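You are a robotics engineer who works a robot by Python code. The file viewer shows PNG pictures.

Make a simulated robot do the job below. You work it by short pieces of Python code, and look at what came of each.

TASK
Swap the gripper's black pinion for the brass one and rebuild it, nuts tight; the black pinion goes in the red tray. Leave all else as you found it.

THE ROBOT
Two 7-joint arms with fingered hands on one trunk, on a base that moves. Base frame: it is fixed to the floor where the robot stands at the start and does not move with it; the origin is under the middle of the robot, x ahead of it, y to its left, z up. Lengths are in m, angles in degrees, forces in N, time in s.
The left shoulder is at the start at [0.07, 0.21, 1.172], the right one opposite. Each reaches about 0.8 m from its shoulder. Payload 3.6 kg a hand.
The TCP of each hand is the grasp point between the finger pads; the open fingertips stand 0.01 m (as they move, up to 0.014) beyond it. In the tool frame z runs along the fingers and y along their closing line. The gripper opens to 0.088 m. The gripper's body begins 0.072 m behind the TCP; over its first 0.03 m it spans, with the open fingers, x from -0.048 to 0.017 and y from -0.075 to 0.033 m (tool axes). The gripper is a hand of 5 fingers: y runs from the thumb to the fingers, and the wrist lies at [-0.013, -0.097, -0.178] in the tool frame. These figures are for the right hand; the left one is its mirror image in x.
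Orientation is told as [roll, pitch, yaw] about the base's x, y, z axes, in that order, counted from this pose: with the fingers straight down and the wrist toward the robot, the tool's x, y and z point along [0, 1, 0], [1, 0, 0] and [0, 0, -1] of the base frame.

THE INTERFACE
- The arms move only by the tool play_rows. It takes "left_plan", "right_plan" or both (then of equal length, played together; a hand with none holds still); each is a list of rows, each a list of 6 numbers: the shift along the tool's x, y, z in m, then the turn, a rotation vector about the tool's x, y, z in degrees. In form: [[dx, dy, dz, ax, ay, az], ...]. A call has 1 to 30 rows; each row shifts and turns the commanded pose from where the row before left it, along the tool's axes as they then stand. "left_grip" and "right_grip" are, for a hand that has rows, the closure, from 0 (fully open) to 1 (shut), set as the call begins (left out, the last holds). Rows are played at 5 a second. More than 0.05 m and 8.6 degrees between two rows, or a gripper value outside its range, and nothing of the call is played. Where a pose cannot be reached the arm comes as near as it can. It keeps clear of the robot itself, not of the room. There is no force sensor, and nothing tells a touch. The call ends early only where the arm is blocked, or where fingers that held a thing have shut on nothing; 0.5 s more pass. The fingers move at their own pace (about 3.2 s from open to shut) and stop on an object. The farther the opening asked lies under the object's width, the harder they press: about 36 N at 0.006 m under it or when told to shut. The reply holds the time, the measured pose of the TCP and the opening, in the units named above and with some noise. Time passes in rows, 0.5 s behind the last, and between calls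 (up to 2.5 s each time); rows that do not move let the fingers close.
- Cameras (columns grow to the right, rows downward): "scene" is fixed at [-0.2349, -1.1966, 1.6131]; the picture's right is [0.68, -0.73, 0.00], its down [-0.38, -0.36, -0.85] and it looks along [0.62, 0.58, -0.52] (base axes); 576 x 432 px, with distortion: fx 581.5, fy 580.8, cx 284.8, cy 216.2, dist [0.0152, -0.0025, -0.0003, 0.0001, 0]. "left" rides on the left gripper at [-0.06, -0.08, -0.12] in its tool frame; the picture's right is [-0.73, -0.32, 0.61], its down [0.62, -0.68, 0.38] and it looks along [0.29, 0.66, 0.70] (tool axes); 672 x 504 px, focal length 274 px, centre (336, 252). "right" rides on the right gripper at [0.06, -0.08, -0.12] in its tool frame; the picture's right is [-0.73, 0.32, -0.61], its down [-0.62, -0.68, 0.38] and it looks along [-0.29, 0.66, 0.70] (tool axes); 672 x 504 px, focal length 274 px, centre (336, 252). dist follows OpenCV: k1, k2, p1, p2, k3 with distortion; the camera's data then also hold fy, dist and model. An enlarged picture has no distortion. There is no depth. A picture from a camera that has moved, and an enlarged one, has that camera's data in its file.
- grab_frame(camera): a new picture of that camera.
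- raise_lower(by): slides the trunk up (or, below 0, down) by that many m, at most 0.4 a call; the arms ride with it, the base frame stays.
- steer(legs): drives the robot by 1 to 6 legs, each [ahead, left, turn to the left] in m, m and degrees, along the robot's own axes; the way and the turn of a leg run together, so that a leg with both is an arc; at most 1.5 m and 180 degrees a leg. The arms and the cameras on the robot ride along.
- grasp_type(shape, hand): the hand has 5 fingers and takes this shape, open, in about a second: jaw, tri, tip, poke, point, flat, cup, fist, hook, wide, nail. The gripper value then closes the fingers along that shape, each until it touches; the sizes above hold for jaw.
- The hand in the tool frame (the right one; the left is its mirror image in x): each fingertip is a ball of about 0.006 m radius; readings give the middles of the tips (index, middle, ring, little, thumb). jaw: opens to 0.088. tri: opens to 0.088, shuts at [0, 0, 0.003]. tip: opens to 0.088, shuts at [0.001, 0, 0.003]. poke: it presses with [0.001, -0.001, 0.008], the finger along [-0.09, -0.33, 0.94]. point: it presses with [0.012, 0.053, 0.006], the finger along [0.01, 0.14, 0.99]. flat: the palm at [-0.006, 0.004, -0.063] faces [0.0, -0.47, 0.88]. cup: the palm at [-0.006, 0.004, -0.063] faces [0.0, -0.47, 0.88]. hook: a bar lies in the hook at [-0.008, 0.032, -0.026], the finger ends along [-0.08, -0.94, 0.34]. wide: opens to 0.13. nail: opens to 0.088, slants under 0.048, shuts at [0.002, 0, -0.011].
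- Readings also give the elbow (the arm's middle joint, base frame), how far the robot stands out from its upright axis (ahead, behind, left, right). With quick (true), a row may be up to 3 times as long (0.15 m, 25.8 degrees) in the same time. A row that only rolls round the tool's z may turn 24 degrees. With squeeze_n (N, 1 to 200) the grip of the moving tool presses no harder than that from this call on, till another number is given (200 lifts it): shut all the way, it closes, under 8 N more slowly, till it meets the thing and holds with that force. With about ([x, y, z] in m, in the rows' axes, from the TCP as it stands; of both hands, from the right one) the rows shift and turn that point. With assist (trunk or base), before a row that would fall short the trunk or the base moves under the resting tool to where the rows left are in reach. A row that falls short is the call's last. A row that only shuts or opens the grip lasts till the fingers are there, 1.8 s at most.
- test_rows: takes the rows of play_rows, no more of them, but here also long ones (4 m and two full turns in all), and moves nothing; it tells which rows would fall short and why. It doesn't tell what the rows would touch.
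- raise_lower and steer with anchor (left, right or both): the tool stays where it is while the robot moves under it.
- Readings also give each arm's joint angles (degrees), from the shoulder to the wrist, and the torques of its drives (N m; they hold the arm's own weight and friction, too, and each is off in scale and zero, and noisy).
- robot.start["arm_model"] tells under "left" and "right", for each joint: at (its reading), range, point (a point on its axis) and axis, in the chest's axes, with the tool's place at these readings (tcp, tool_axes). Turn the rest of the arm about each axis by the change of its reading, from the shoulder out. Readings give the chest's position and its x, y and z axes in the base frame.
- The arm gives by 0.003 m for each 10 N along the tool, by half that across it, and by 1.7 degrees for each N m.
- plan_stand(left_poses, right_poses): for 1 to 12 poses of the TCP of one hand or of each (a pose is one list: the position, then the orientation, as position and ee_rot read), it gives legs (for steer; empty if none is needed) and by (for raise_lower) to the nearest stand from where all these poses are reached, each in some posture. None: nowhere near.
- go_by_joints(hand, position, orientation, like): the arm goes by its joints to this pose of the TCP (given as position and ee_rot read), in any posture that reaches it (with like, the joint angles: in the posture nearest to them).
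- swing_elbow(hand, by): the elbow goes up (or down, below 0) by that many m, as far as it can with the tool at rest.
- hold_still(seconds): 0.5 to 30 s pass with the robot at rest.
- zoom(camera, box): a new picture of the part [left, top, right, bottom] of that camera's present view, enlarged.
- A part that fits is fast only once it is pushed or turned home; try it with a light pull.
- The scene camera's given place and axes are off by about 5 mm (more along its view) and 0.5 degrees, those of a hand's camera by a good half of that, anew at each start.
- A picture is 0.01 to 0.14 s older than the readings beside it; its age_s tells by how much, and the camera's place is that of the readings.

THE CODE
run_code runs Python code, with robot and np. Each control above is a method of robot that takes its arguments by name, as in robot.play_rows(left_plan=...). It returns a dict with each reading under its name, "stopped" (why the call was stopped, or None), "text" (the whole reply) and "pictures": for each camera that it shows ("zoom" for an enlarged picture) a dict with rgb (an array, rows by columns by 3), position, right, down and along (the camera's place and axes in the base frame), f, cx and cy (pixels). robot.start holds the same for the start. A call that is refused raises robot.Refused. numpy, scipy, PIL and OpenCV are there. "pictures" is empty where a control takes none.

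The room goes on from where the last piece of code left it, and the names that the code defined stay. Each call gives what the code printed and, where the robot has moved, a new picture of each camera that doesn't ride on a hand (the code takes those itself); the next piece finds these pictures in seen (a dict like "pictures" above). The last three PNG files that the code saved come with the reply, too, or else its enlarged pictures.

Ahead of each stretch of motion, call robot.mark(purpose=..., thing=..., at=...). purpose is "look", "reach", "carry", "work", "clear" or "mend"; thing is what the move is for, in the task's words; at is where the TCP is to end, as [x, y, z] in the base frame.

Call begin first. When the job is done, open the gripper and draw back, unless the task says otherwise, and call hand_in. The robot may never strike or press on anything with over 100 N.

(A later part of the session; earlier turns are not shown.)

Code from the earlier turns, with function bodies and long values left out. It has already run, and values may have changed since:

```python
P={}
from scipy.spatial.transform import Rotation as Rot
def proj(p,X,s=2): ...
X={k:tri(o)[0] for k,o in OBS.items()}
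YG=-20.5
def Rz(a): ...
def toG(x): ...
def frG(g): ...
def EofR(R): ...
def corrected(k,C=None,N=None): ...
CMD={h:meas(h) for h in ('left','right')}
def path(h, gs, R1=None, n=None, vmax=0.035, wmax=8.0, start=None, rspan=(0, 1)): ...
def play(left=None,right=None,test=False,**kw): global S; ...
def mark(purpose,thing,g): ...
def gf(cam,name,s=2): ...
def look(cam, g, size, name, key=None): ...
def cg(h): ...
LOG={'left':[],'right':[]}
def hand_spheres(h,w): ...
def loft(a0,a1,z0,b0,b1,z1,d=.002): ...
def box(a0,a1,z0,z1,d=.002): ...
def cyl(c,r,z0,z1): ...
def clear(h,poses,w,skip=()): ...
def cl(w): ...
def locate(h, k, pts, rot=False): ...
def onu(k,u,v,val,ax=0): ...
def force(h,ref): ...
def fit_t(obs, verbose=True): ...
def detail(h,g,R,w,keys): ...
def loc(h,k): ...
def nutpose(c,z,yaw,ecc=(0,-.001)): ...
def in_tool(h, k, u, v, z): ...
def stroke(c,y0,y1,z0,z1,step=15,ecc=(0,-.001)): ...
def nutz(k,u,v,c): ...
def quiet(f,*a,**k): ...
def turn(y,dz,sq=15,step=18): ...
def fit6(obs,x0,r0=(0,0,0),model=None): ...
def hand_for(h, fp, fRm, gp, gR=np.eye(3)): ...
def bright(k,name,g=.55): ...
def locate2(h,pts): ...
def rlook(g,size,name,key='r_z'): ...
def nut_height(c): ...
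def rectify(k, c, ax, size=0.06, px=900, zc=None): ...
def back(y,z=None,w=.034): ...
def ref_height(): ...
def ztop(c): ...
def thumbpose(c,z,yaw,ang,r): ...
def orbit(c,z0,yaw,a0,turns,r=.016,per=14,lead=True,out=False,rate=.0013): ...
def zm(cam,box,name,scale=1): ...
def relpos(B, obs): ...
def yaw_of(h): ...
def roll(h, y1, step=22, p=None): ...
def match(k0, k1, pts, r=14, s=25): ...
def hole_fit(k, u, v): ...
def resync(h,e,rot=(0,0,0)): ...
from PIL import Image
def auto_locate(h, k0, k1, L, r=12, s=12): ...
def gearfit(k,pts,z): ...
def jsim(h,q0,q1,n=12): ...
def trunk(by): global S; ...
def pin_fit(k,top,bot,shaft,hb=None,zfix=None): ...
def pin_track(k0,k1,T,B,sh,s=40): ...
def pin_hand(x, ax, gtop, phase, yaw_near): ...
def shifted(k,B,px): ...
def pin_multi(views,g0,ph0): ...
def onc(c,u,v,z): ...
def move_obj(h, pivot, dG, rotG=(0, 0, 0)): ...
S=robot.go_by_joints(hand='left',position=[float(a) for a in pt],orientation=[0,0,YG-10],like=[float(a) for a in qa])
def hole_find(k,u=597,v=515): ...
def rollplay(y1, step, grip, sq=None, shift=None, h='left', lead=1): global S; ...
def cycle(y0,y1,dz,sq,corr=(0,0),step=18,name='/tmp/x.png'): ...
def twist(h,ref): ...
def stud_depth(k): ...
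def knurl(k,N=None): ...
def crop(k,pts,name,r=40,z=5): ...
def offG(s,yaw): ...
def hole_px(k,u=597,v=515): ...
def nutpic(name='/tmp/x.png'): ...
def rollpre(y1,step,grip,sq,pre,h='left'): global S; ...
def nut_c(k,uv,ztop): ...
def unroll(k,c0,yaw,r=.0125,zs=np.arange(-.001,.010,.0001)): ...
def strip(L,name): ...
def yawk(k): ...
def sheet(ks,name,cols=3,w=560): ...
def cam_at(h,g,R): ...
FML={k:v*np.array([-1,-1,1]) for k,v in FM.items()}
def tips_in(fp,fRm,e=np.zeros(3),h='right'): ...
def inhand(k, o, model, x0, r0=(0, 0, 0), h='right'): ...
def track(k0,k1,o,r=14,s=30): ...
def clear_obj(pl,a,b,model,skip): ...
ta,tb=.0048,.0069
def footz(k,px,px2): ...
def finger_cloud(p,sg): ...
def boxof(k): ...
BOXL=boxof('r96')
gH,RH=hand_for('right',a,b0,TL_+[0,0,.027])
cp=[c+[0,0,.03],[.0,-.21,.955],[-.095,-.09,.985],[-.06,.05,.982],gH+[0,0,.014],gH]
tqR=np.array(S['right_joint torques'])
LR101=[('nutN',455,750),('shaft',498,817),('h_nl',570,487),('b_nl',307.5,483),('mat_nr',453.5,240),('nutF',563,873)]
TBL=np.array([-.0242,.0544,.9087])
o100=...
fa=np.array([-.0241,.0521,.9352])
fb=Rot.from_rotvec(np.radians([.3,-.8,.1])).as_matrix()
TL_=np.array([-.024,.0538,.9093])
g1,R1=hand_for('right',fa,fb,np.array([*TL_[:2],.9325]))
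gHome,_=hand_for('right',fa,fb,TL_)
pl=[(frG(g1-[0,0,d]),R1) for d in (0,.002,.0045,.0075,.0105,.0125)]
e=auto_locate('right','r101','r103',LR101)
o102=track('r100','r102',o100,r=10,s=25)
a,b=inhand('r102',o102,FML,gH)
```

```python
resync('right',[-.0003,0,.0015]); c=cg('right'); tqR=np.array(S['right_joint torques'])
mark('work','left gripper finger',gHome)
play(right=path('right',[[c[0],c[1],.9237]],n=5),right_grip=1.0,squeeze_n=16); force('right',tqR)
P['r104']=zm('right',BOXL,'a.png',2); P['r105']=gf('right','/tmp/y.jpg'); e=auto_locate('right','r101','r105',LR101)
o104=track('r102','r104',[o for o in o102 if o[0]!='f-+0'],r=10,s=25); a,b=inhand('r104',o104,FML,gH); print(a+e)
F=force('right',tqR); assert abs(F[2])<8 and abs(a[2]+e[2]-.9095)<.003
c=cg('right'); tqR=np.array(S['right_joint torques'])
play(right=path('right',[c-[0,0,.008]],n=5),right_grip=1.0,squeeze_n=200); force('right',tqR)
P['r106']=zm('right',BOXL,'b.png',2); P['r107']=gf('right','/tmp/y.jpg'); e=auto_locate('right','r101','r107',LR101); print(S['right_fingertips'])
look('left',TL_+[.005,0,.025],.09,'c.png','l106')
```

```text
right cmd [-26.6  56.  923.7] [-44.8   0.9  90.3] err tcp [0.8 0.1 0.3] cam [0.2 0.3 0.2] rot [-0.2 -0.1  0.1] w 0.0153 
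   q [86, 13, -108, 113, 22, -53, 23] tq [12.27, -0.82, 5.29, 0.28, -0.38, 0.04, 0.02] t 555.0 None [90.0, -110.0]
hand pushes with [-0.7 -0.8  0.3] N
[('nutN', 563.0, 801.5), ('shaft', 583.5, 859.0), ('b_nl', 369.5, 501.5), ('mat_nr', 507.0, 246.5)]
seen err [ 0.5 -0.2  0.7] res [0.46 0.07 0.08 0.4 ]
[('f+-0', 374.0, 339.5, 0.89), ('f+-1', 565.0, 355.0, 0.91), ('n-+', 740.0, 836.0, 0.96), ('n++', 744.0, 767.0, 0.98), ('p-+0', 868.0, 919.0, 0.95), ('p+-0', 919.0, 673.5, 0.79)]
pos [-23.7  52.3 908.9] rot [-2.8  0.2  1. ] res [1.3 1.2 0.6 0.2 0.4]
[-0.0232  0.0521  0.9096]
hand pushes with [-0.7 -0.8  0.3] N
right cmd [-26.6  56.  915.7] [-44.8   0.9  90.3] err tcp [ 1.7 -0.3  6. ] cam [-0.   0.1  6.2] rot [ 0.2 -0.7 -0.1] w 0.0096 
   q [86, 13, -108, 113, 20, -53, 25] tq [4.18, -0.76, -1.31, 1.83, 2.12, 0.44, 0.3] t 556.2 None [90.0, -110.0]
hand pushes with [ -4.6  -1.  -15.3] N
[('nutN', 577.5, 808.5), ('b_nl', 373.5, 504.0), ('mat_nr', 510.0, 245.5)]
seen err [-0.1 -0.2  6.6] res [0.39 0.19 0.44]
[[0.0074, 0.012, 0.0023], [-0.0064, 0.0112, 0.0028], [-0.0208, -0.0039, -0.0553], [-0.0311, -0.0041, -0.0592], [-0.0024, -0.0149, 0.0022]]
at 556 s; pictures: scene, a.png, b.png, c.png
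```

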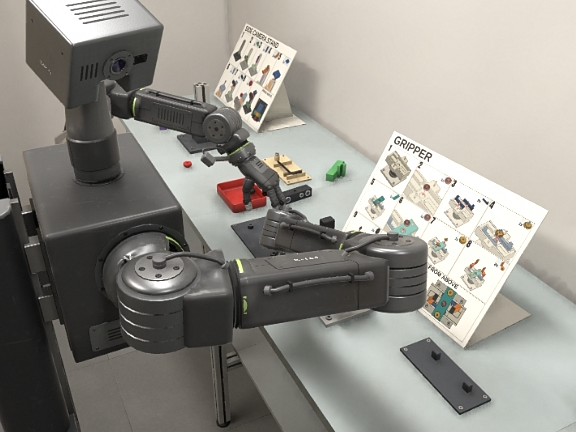

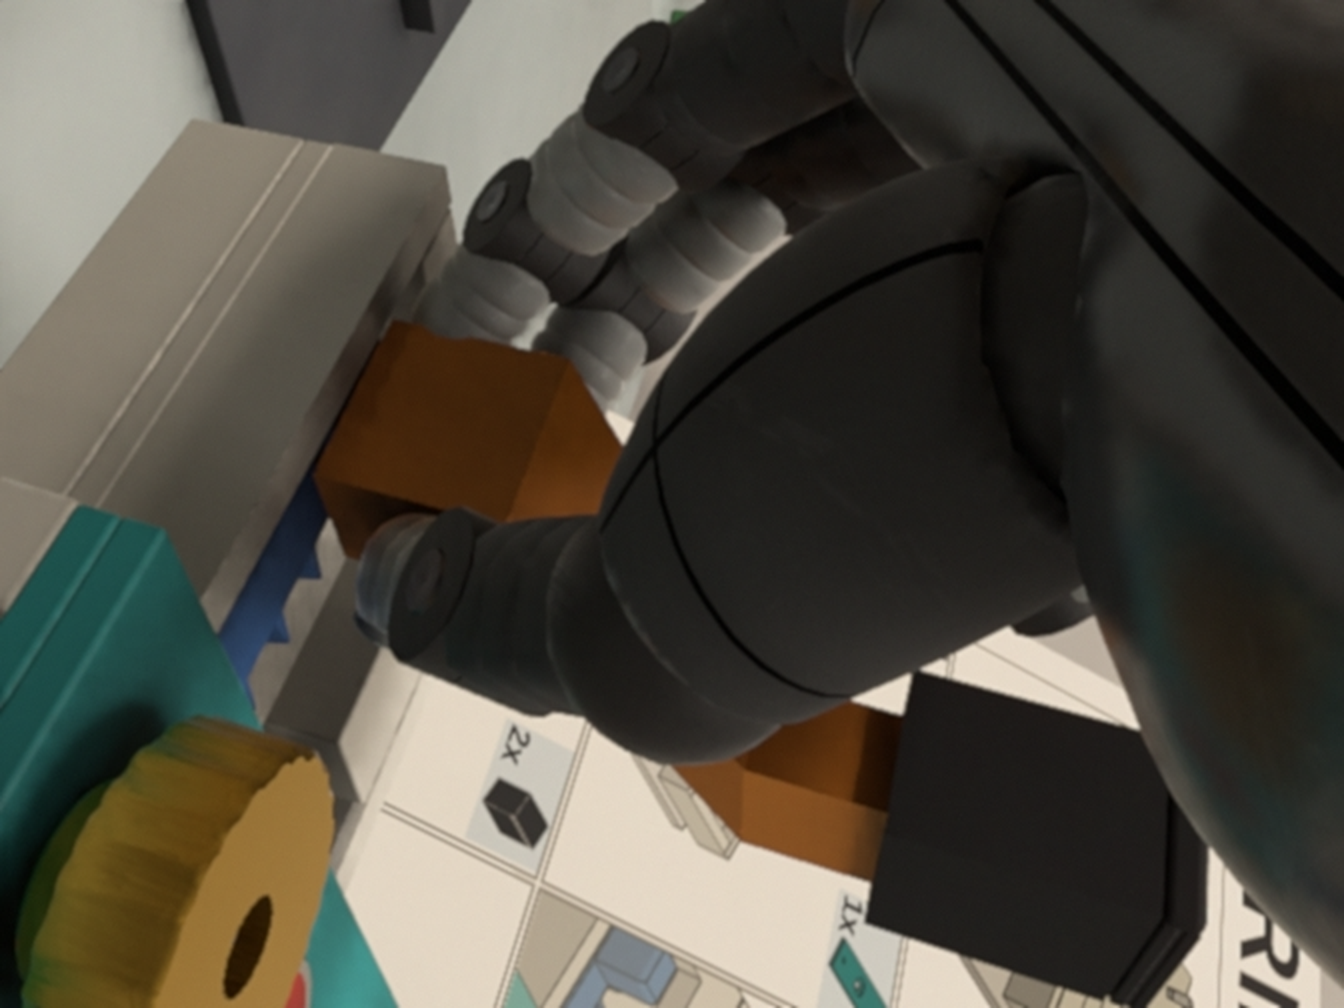

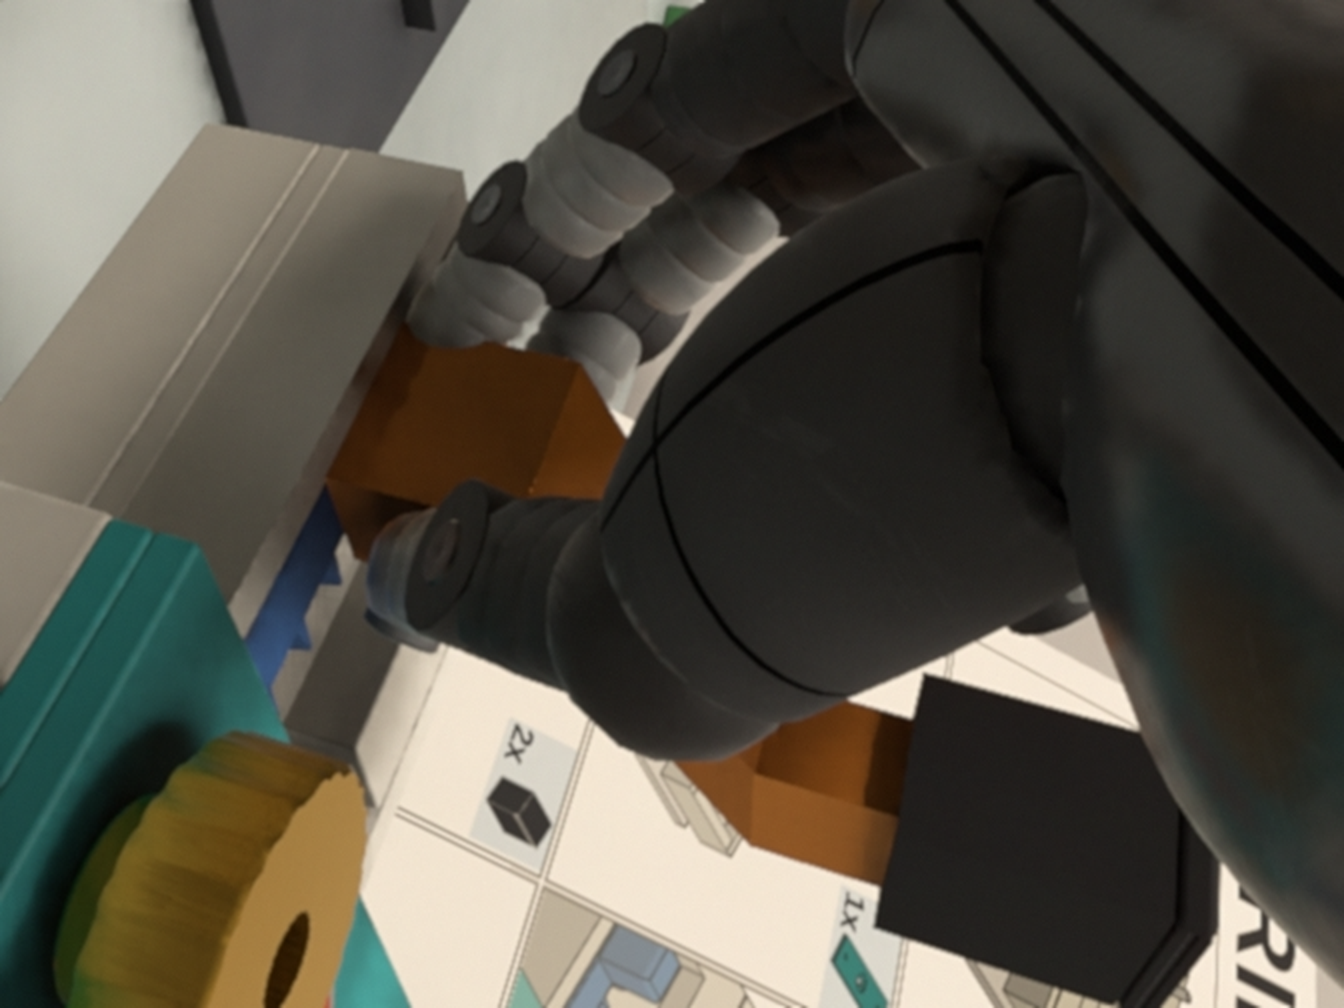

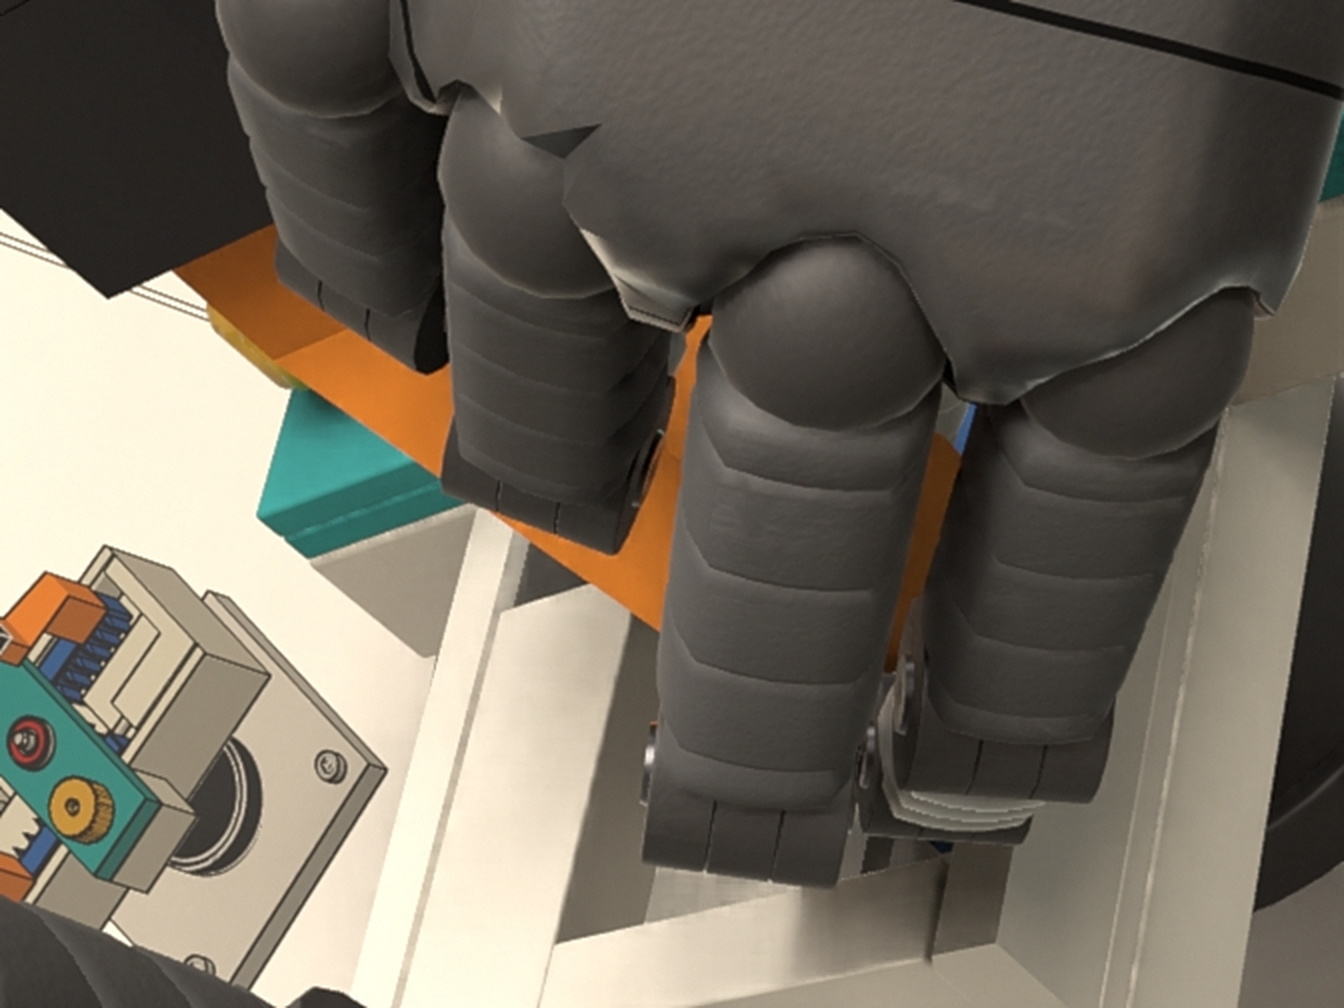

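```python
c=cg('right')
play(right=path('right',[[c[0]+.0005,c[1],.9265]],n=5),right_grip=1.0,squeeze_n=24); force('right',tqR)
P['r108']=zm('right',BOXL,'a.png',2); P['r109']=gf('right','/tmp/y.jpg'); e=auto_locate('right','r105','r109',[('nutN', 563.0, 801.5), ('b_nl', 369.5, 501.5), ('mat_nr', 507.0, 246.5)]); print(S['right_fingertips'])
FP=[(327,481),(341,583),(311,648),(748,845),(875,926),(207,124),(193,541)]
print(np.array(match('r106','r108',FP,10,45))-np.c_[FP,np.zeros(len(FP))])
W=Image.new('RGB',(1500,1000))
for i,k in enumerate(['r106','r108']): W.paste(Image.fromarray(np.clip(P[k]['rgb'][140:340,110:260].astype(float)*2.2,0,255).astype(np.uint8)).resize((750,1000),Image.BICUBIC),(750*i,0))
W.save('b.png')
```

```text
right cmd [-26.1  56.  926.5] [-44.8   0.9  90.3] err tcp [-0.7  1.5 -0.7] cam [ 0.3  0.8 -0. ] rot [-0.2 -0.2  0.1] w 0.01 
   q [87, 13, -108, 113, 22, -53, 24] tq [12.89, 0.17, 5.48, -0.07, -0.4, -0.03, 0.0] t 557.9 None [90.0, -110.0]
hand pushes with [ 0.4 -0.4  0.4] N
[('nutN', 550.5, 796.0), ('b_nl', 363.0, 499.5), ('mat_nr', 501.0, 246.0)]
seen err [ 0.  -0.2  0.6] res [0.3  0.05 0.23]
[[0.0061, 0.0106, 0.003], [-0.006, 0.0115, 0.0027], [-0.0208, -0.0039, -0.0553], [-0.0313, -0.0044, -0.0602], [-0.0011, -0.0164, 0.0026]]
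[[-33.5  -29.5    0.77]
 [-40.5  -11.5    0.93]
 [-42.   -12.     0.82]
 [-12.    -6.     0.97]
 [-17.5   -6.     1.  ]
 [-45.     8.     0.93]
 [-35.    20.5    0.63]]
at 558 s; pictures: scene, a.png, b.png
```

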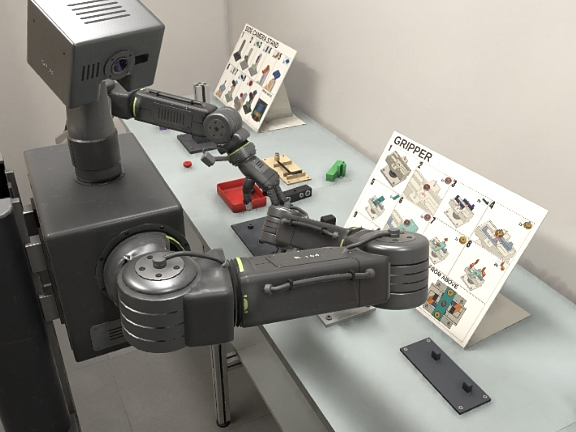

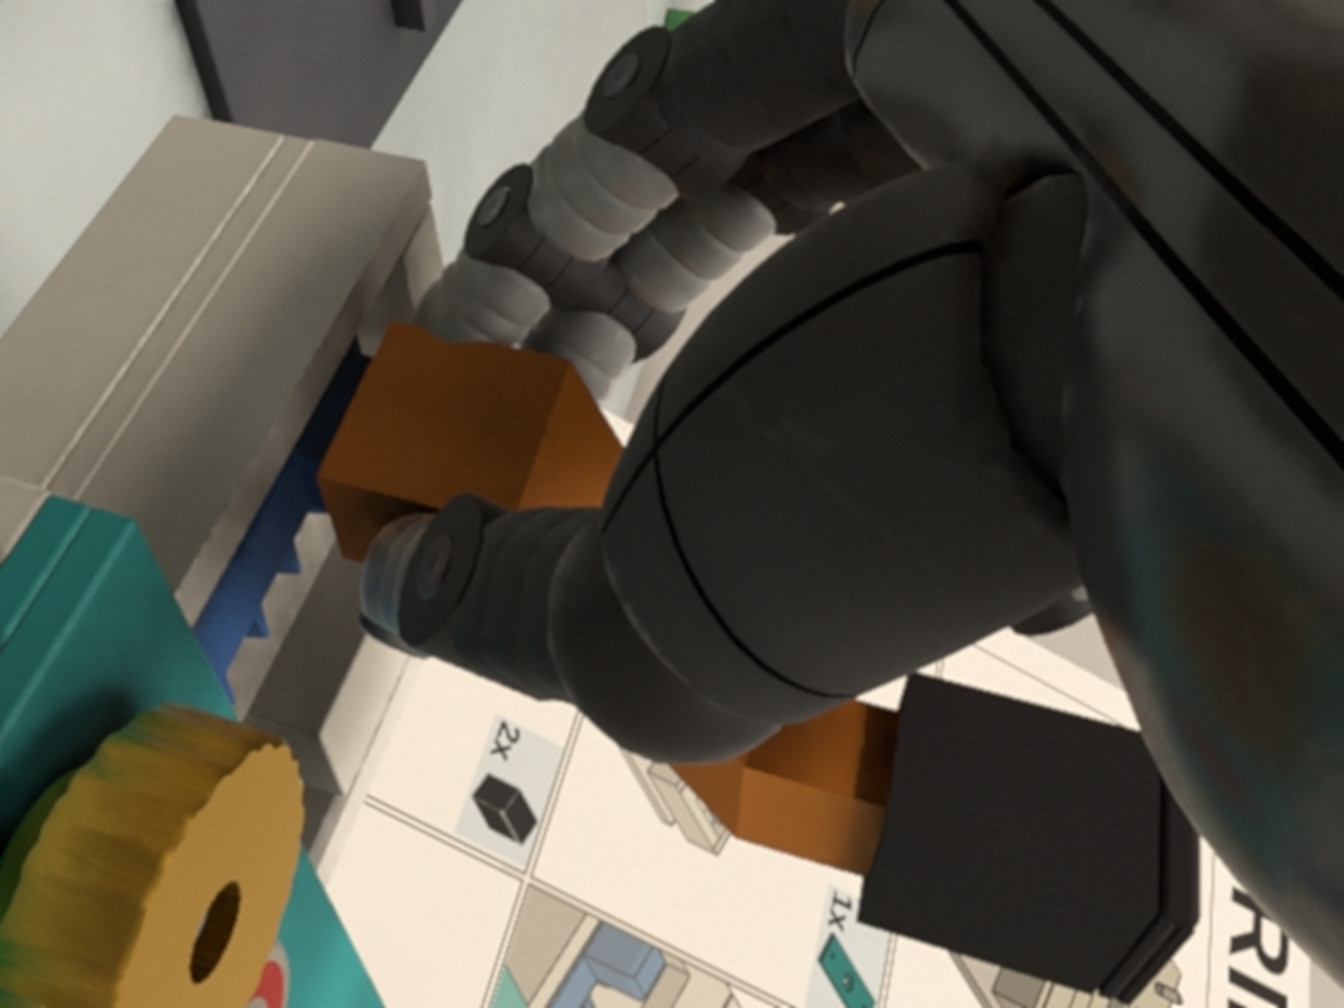

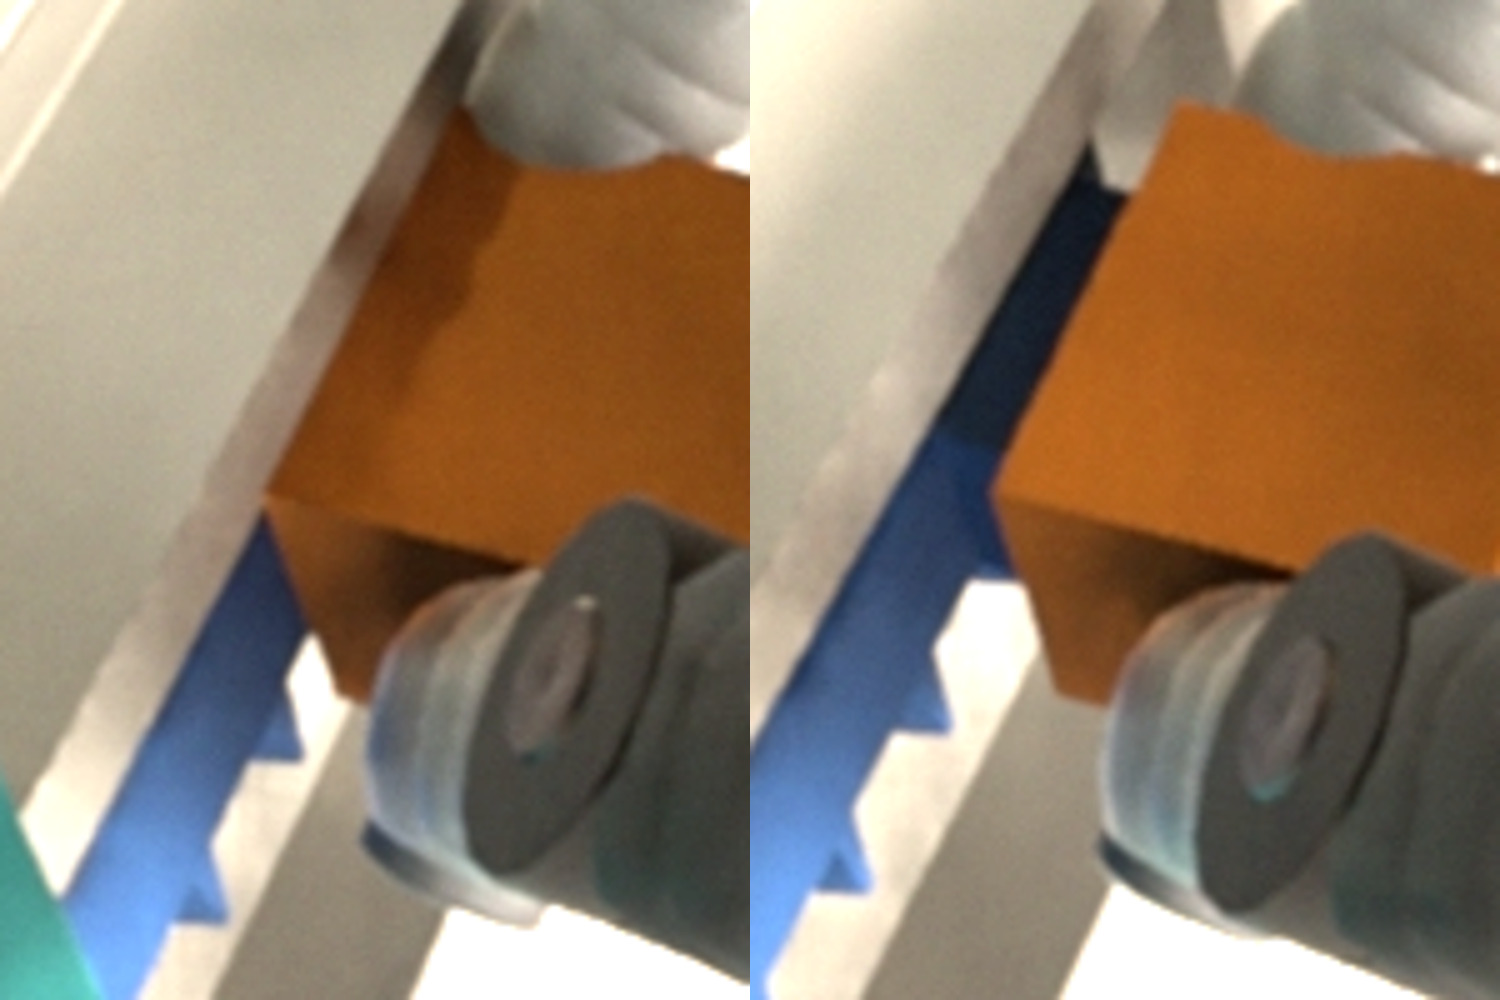

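```python
o106=[('f++0',327,478),('f+-1',581,363),('n-+',748,845),('n++',754,774),('p-+0',875,926),('p+-0',924,674),('f-+0',355,557),('f+-0',404,323)]
fa,fb=fit6([('r106',*x) for x in o106],gH,model=FML)
o104=[('f++0',315,475),('f+-1',565,355),('n-+',740,840),('n++',744,767),('p-+0',867,920),('p+-0',917,672),('f-+0',345,556),('f+-0',393,320)]
fit6([('r104',*x) for x in o104],gH,model=FML)
o108=[('f++0',316,476),('f+-1',569,361),('n-+',734,835),('n++',744,767),('p-+0',857.5,920),('p+-0',909,674),('f-+0',342,557),('f+-0',392,321)]
fa8,fb8=fit6([('r108',*x) for x in o108],gH,model=FML); tips_in(fa8,fb8,e)
print([np.round(toG(X[n])*1000,1) for n in ('fL_a','fL_b','fL_c','padL_a','padL_b','padL_c')])
for i,(p,R,er,rr) in enumerate(LOG['right'][:40]): print(i,np.round(toG(p)*1000,1),np.round(EofR(Rz(-YG)@R)),np.round(er,1),np.round(rr,1))
```

```text
pos [-23.5  53.6 909.5] rot [-0.7  0.2  1.1] res [0.2 0.2 0.4 0.4 0.2 0.3 0.1 0.1]
pos [-23.3  53.4 910.3] rot [-1.   0.1  1.7] res [0.2 0.4 0.5 0.4 0.1 0.4 0.3 0.2]
pos [-23.4  53.1 913.1] rot [-1.7  1.9  1.8] res [0.1 0.1 0.5 0.3 0.4 0.1 0.4 0.1]
index,middle,thumb [[-4.8, 13.0, 7.7], [3.3, 13.6, 16.7], [-0.8, -14.2, 12.8]]
[array([-31.5,  63.4, 929.9]), array([-31.8,  42.9, 930.1]), array([-31.3,  43.3, 909.8]), array([-12.9,  48.3, 969.8]), array([-12.7,  32.7, 969.5]), array([ 13.4,  32.4, 970. ])]
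0 [-41.8  54.8 940.5] [-45.   0.  90.] [ 1.6 -0.1 -1.2] [-0.3  0.1  0.2]
1 [-27.5  55.1 926.2] [-45.   0.  90.] [-0.1 -0.4 -1.7] [-0.2  0.   0.1]
2 [-27.5  55.1 936.2] [-45.   0.  90.] [ 0.  -1.  -2.3] [-0.1  0.1  0.2]
3 [-25.5  55.  924.2] [-45.   0.  90.] [ 0.3  0.5 -0.8] [-0.2  0.1  0.1]
4 [-25.5  55.  934.2] [-45.   0.  90.] [-0.6 -0.4 -1.3] [-0.2  0.1  0.1]
5 [-25.5  55.  950.2] [-45.   0.  90.] [ 0.7 -1.2 -0.2] [-0.2  0.2  0.1]
6 [  78.7 -234.3  864.6] [-45.   0.  90.] [ 0.8 -0.6 -0.3] [-0.   0.1 -0.2]
7 [  78.2 -234.3  848.6] [-45.   0.  90.] [0.6 0.2 0.7] [-0.   0.1 -0.3]
8 [  78.2 -234.3  838.4] [-45.   0.  90.] [0.7 0.3 1.9] [-0.  -0.  -0.2]
9 [ 25.6 -79.4 931.8] [45.  0.  0.] [-0.5 -0.4 -1. ] [-0.2  0.3  0.1]
10 [ 25.6 -57.9 924.3] [45.  0.  0.] [-1.3 -0.7 -0. ] [-0.2  0.3  0.2]
11 [ 25.6 -57.9 936.3] [45.  0.  0.] [-1.3  0.5 -1.2] [-0.2  0.3  0.1]
12 [ 25.6 -57.9 952.3] [45.  0.  0.] [-0.5  0.6 -1. ] [-0.2  0.3  0.1]
13 [  20. -200.  965.] [45.  0.  0.] [ 0.4 -2.2 -0.5] [-0.1  0.2  0.2]
14 [  81.8 -319.4  867.9] [ 48.  11. -17.] [-0.3 -1.1 -1. ] [-0.   0.1  0. ]
15 [  81.2 -320.1  853.9] [ 48.  10. -18.] [-0.  -1.1  1.8] [-0.2  0.  -0.1]
16 [  81.  -324.1  867.3] [46. -4.  4.] [-0.4  0.5  0.2] [-0.   0.   0.3]
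17 [  82.2 -323.3  860.7] [46.  0. -1.] [-0.7 -0.5 -0.6] [0.1 0.1 0.1]
18 [  81.9 -323.3  851.7] [46.  0. -1.] [-0.8  0.8  1.8] [0.1 0.1 0.2]
19 [  81.9 -323.3  842.7] [46.  0. -1.] [-0.6  0.4 -0.3] [0.1 0.1 0.2]
20 [  55. -210.  962.] [-45.  -0.  90.] [-0.5  1.1 -1.9] [-0.2  0.   0.2]
21 [  1.   -1.5 935.2] [ 0.  0. 90.] [ 0.2  0.8 -0.5] [-0.3  0.1  0.3]
22 [  0.7  -0.7 916.5] [ 0.  0. 90.] [-1.5  0.5 -1.2] [-0.3  0.1  0.3]
23 [  0.5  -0.6 916.2] [ 0.  0. 90.] [-0.5  1.8 -1.6] [-0.2  0.1  0.2]
24 [  0.5  -0.6 924.2] [ 0.  0. 90.] [ 0.5  0.5 -1.7] [-0.3  0.1  0.2]
25 [  25. -180.  957.] [ 0.  0. 90.] [-0.1  0.4 -1.1] [-0.2  0.1  0.2]
26 [  25. -180.  934.] [ 0.  0. 90.] [-1.4  1.  -0.5] [-0.2  0.1  0.3]
27 [  25. -180.  957.] [ 0.  0. 90.] [-0.1  0.2 -1.1] [-0.2  0.1  0.2]
28 [  0.5  -0.6 941.2] [ 0.  0. 90.] [-1.7  0.8 -1.3] [-0.3  0.1  0.3]
29 [  2.    0.7 929.2] [ 0.  0. 89.] [-1.1 -0.3 -2.1] [-0.3  0.2 -0. ]
30 [  1.2   0.9 923.2] [ 0.  0. 90.] [-1.2 -0.2 -1.4] [-0.3  0.3 -0.3]
31 [  1.2   0.9 915.2] [ 0.  0. 90.] [-1.9  0.9 -0.6] [-0.3  0.2 -0.3]
32 [  0.2   0.9 914. ] [ 0.  0. 90.] [-0.7  0.6  0.1] [-0.1  0.1 -0.2]
33 [  55. -210.  962.] [-45.   0.  90.] [0.5 1.5 0.9] [ 0.2  0.  -0. ]
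34 [  81.6 -343.9  850.2] [42. -4.  0.] [-1.1  0.2 -0.3] [0.  0.  0.1]
35 [  81.6 -321.9  841.2] [42. -4.  0.] [-0.5 -1.4  1. ] [-0.  -0.   0.2]
36 [  81.8 -323.3  841.5] [42. -4.  0.] [-0.8  0.3  0.7] [-0.  -0.   0.2]
37 [  81.4 -323.7  854.4] [45. -2.  0.] [-0.4  1.4  0.8] [ 0.  -0.1  0.2]
38 [ 24.9 -60.  950.9] [45. -2. -0.] [ 0.7  1.4 -0.5] [-0.3 -0.3  0.3]
39 [ 25.4 -59.2 935.2] [46. -1. -1.] [-1.1  0.9  1. ] [-0.3 -0.1 -0. ]
at 558 s; pictures: none, as the robot has not moved
```

```python
resync('right',[0,0,.0005]); c=cg('right'); R=CMD['right'][1]
mark('mend','left gripper finger',gHome)
st=(frG(c-[0,0,.003]),R)
play(right=[st,st],right_grip=cl(.029))
P['r110']=zm('right',BOXL,'a.png',2); P['r111']=gf('right','/tmp/y.jpg'); LR105=[('nutN', 563.0, 801.5), ('b_nl', 369.5, 501.5), ('mat_nr', 507.0, 246.5)]; e=auto_locate('right','r105','r111',LR105); print(S['right_fingertips'])
Image.fromarray(np.clip(P['r110']['rgb'][130:330,110:410].astype(float)*2.2,0,255).astype(np.uint8)).resize((1500,1000),Image.BICUBIC).save('b.png')
Image.fromarray(np.clip(P['r9']['rgb'].astype(float)*2.2,0,255).astype(np.uint8)).resize((1344,1008),Image.BICUBIC).save('c.png')
```

```text
right cmd [-26.1  56.  924. ] [-44.8   0.9  90.3] err tcp [-0.5  0.2 -0.4] cam [-0.9 -0.6 -0.4] rot [-0.2 -0.2  0.1] w 0.0257 
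   q [87, 13, -108, 113, 22, -53, 24] tq [12.84, -0.65, 5.45, 0.21, -0.3, 0.08, -0.01] t 559.0 None [90.0, -110.0]
[('nutN', 566.5, 799.5), ('b_nl', 372.5, 502.0), ('mat_nr', 509.0, 248.0)]
seen err [-1.  -0.9  0.4] res [0.41 0.11 0.43]
[[0.0076, 0.0178, 0.003], [-0.0062, 0.0186, 0.0042], [-0.0211, -0.0053, -0.0545], [-0.0309, -0.0059, -0.0579], [-0.0013, -0.0215, 0.0028]]
at 559 s; pictures: scene, a.png, b.png, c.png
```

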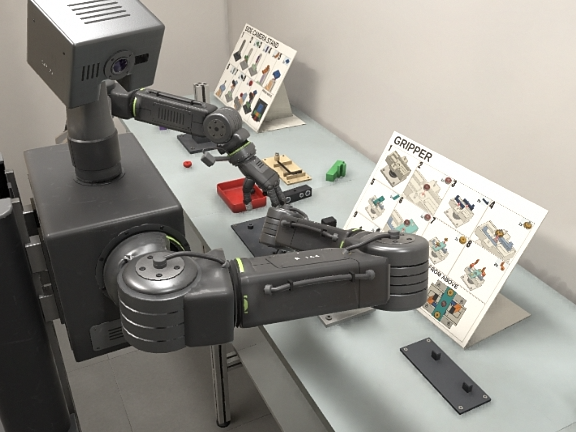

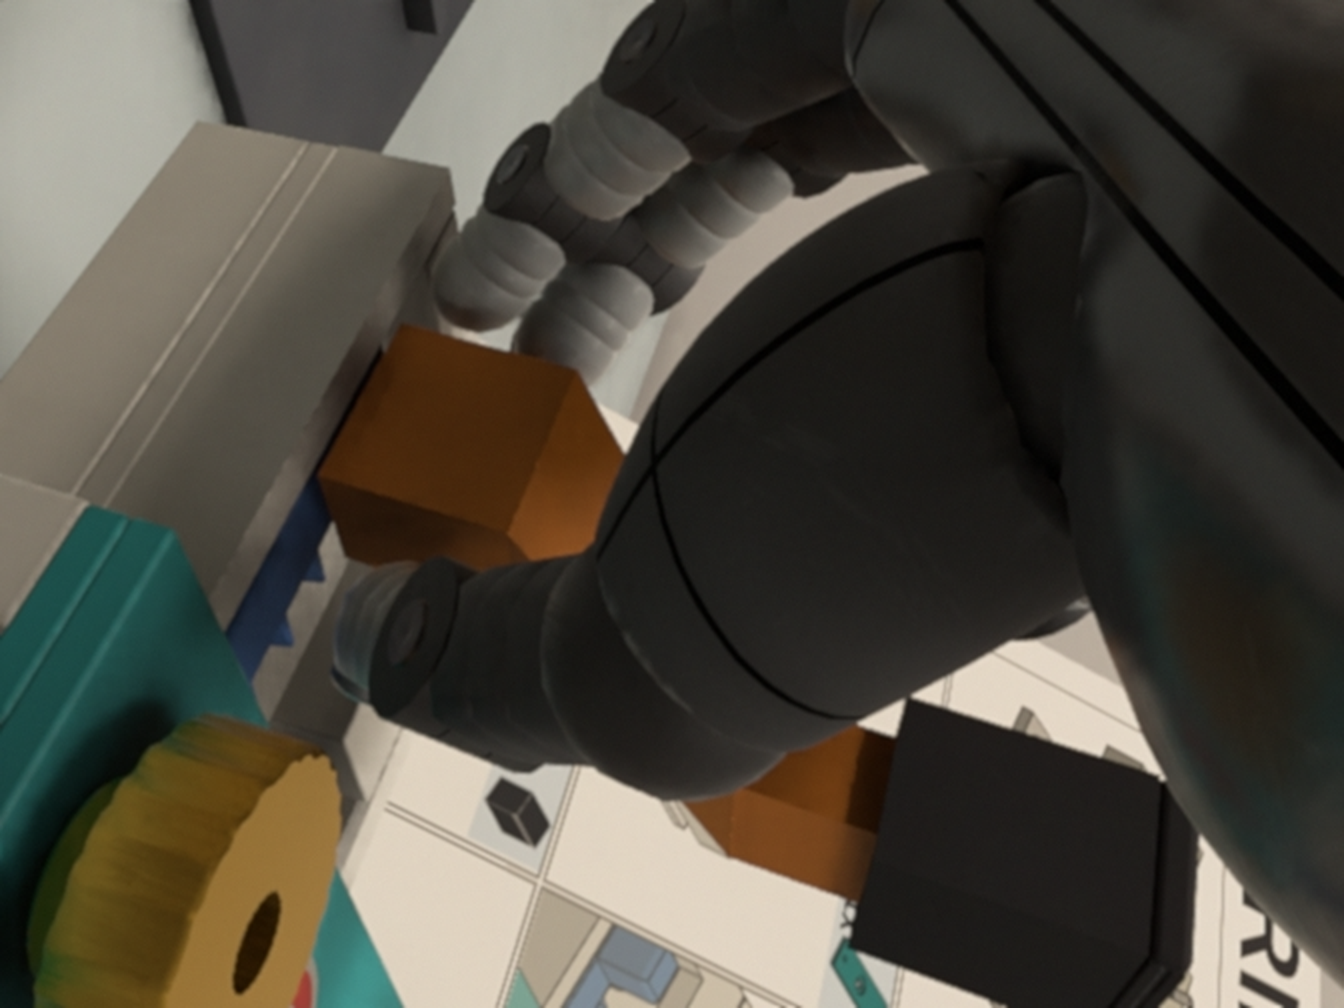

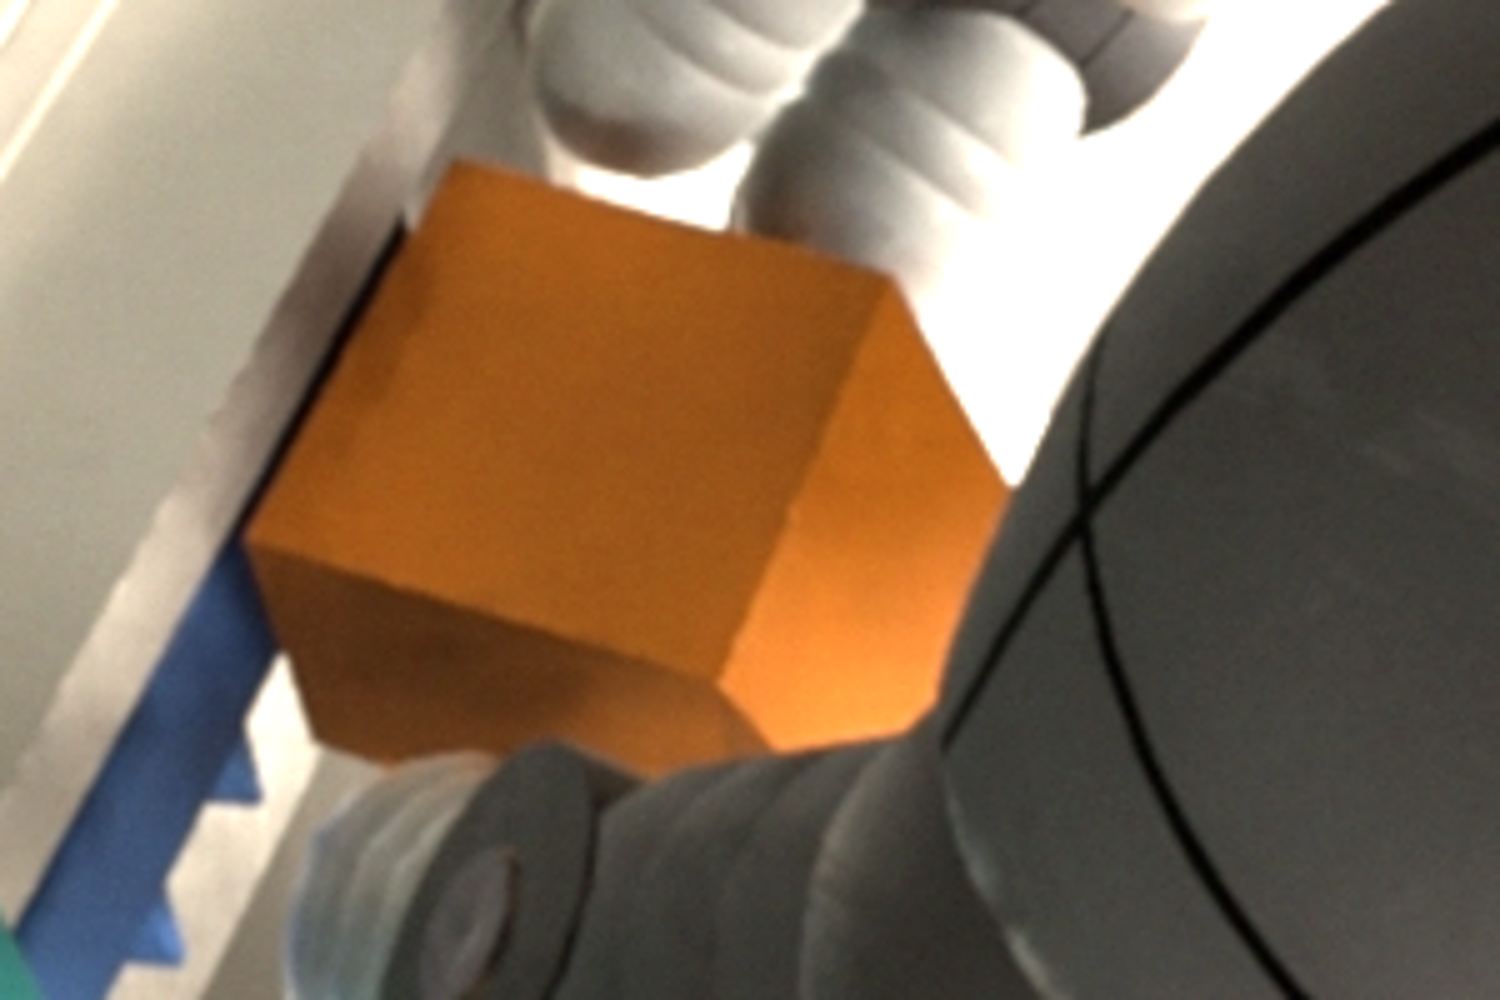

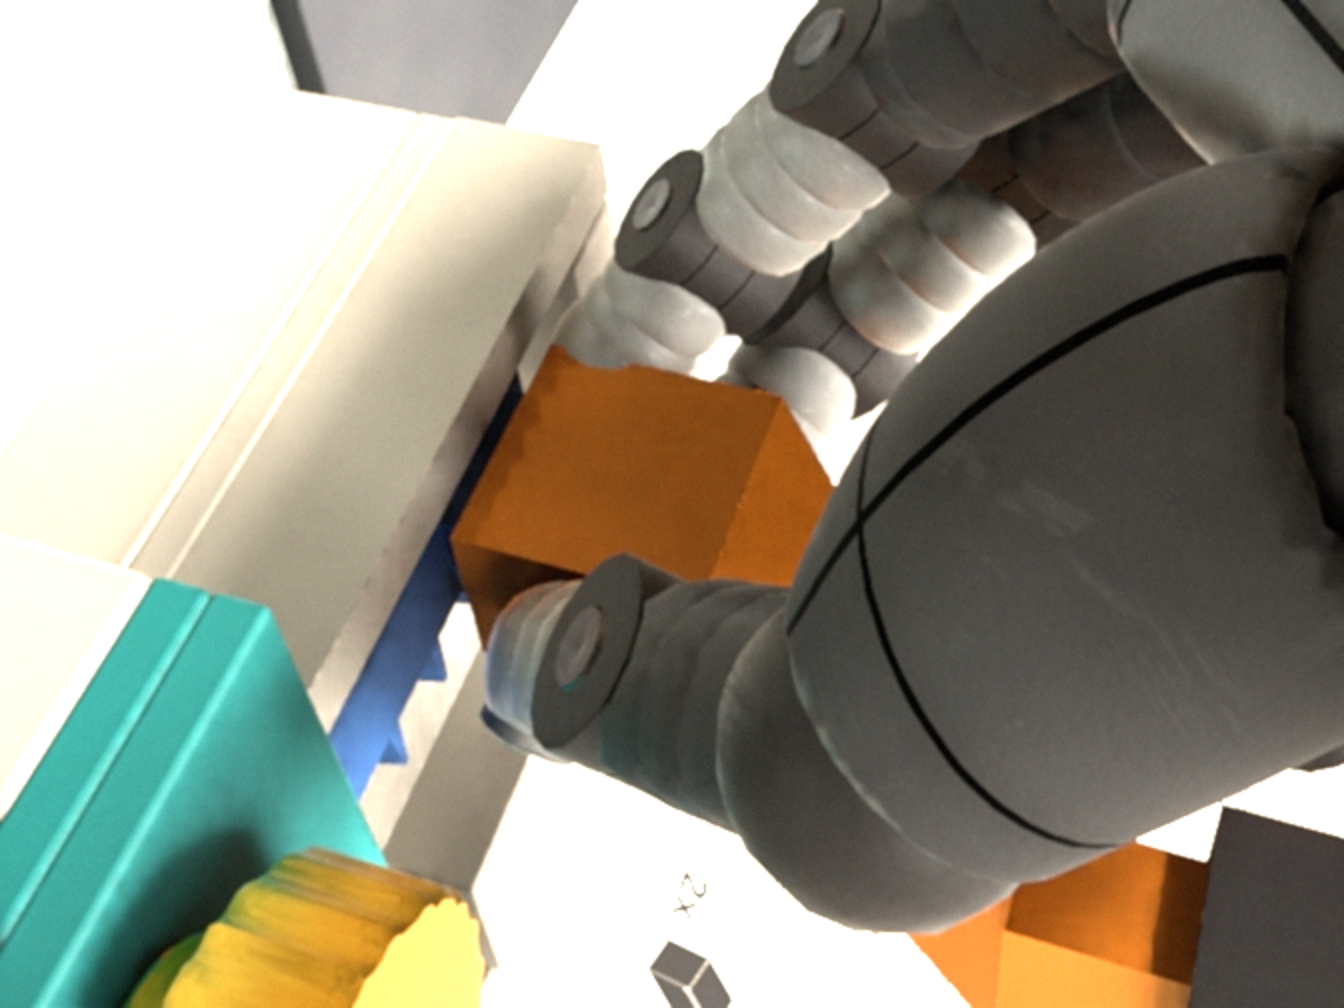

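```python
o110=[('f++0',317,477),('f++1',507,533),('f+-0',402,323),('f+-1',576,370),('f-+0',346,557),('n-+',728,857),('n++',732,791),('p-+0',851,944),('p+-0',907,698)]
fa,fb=fit6([('r110',*x) for x in o110],gH,model=FML); tips_in(fa,fb,e)
print(np.round((cg('right')+e-fa)*1000,1))
look('left',np.array([0,0,.965]),.13,'a.png','l110'); look('scene',np.array([0,0,.975]),.1,'b.png','s110')
sheet(['r5','r6','l8','l9','s5','s6'],'c.png',2,800)
```

```text
pos [-23.9  52.8 910.8] rot [1.1 1.6 1.6] res [0.2 0.2 0.2 0.2 0.4 0.3 0.5 0.2 0.1]
index,middle,thumb [[-6.1, 20.3, 5.2], [4.3, 21.2, 14.3], [-1.0, -18.9, 13.2]]
[-3.2  2.3 13.5]
at 559 s; pictures: a.png, b.png, c.png
```

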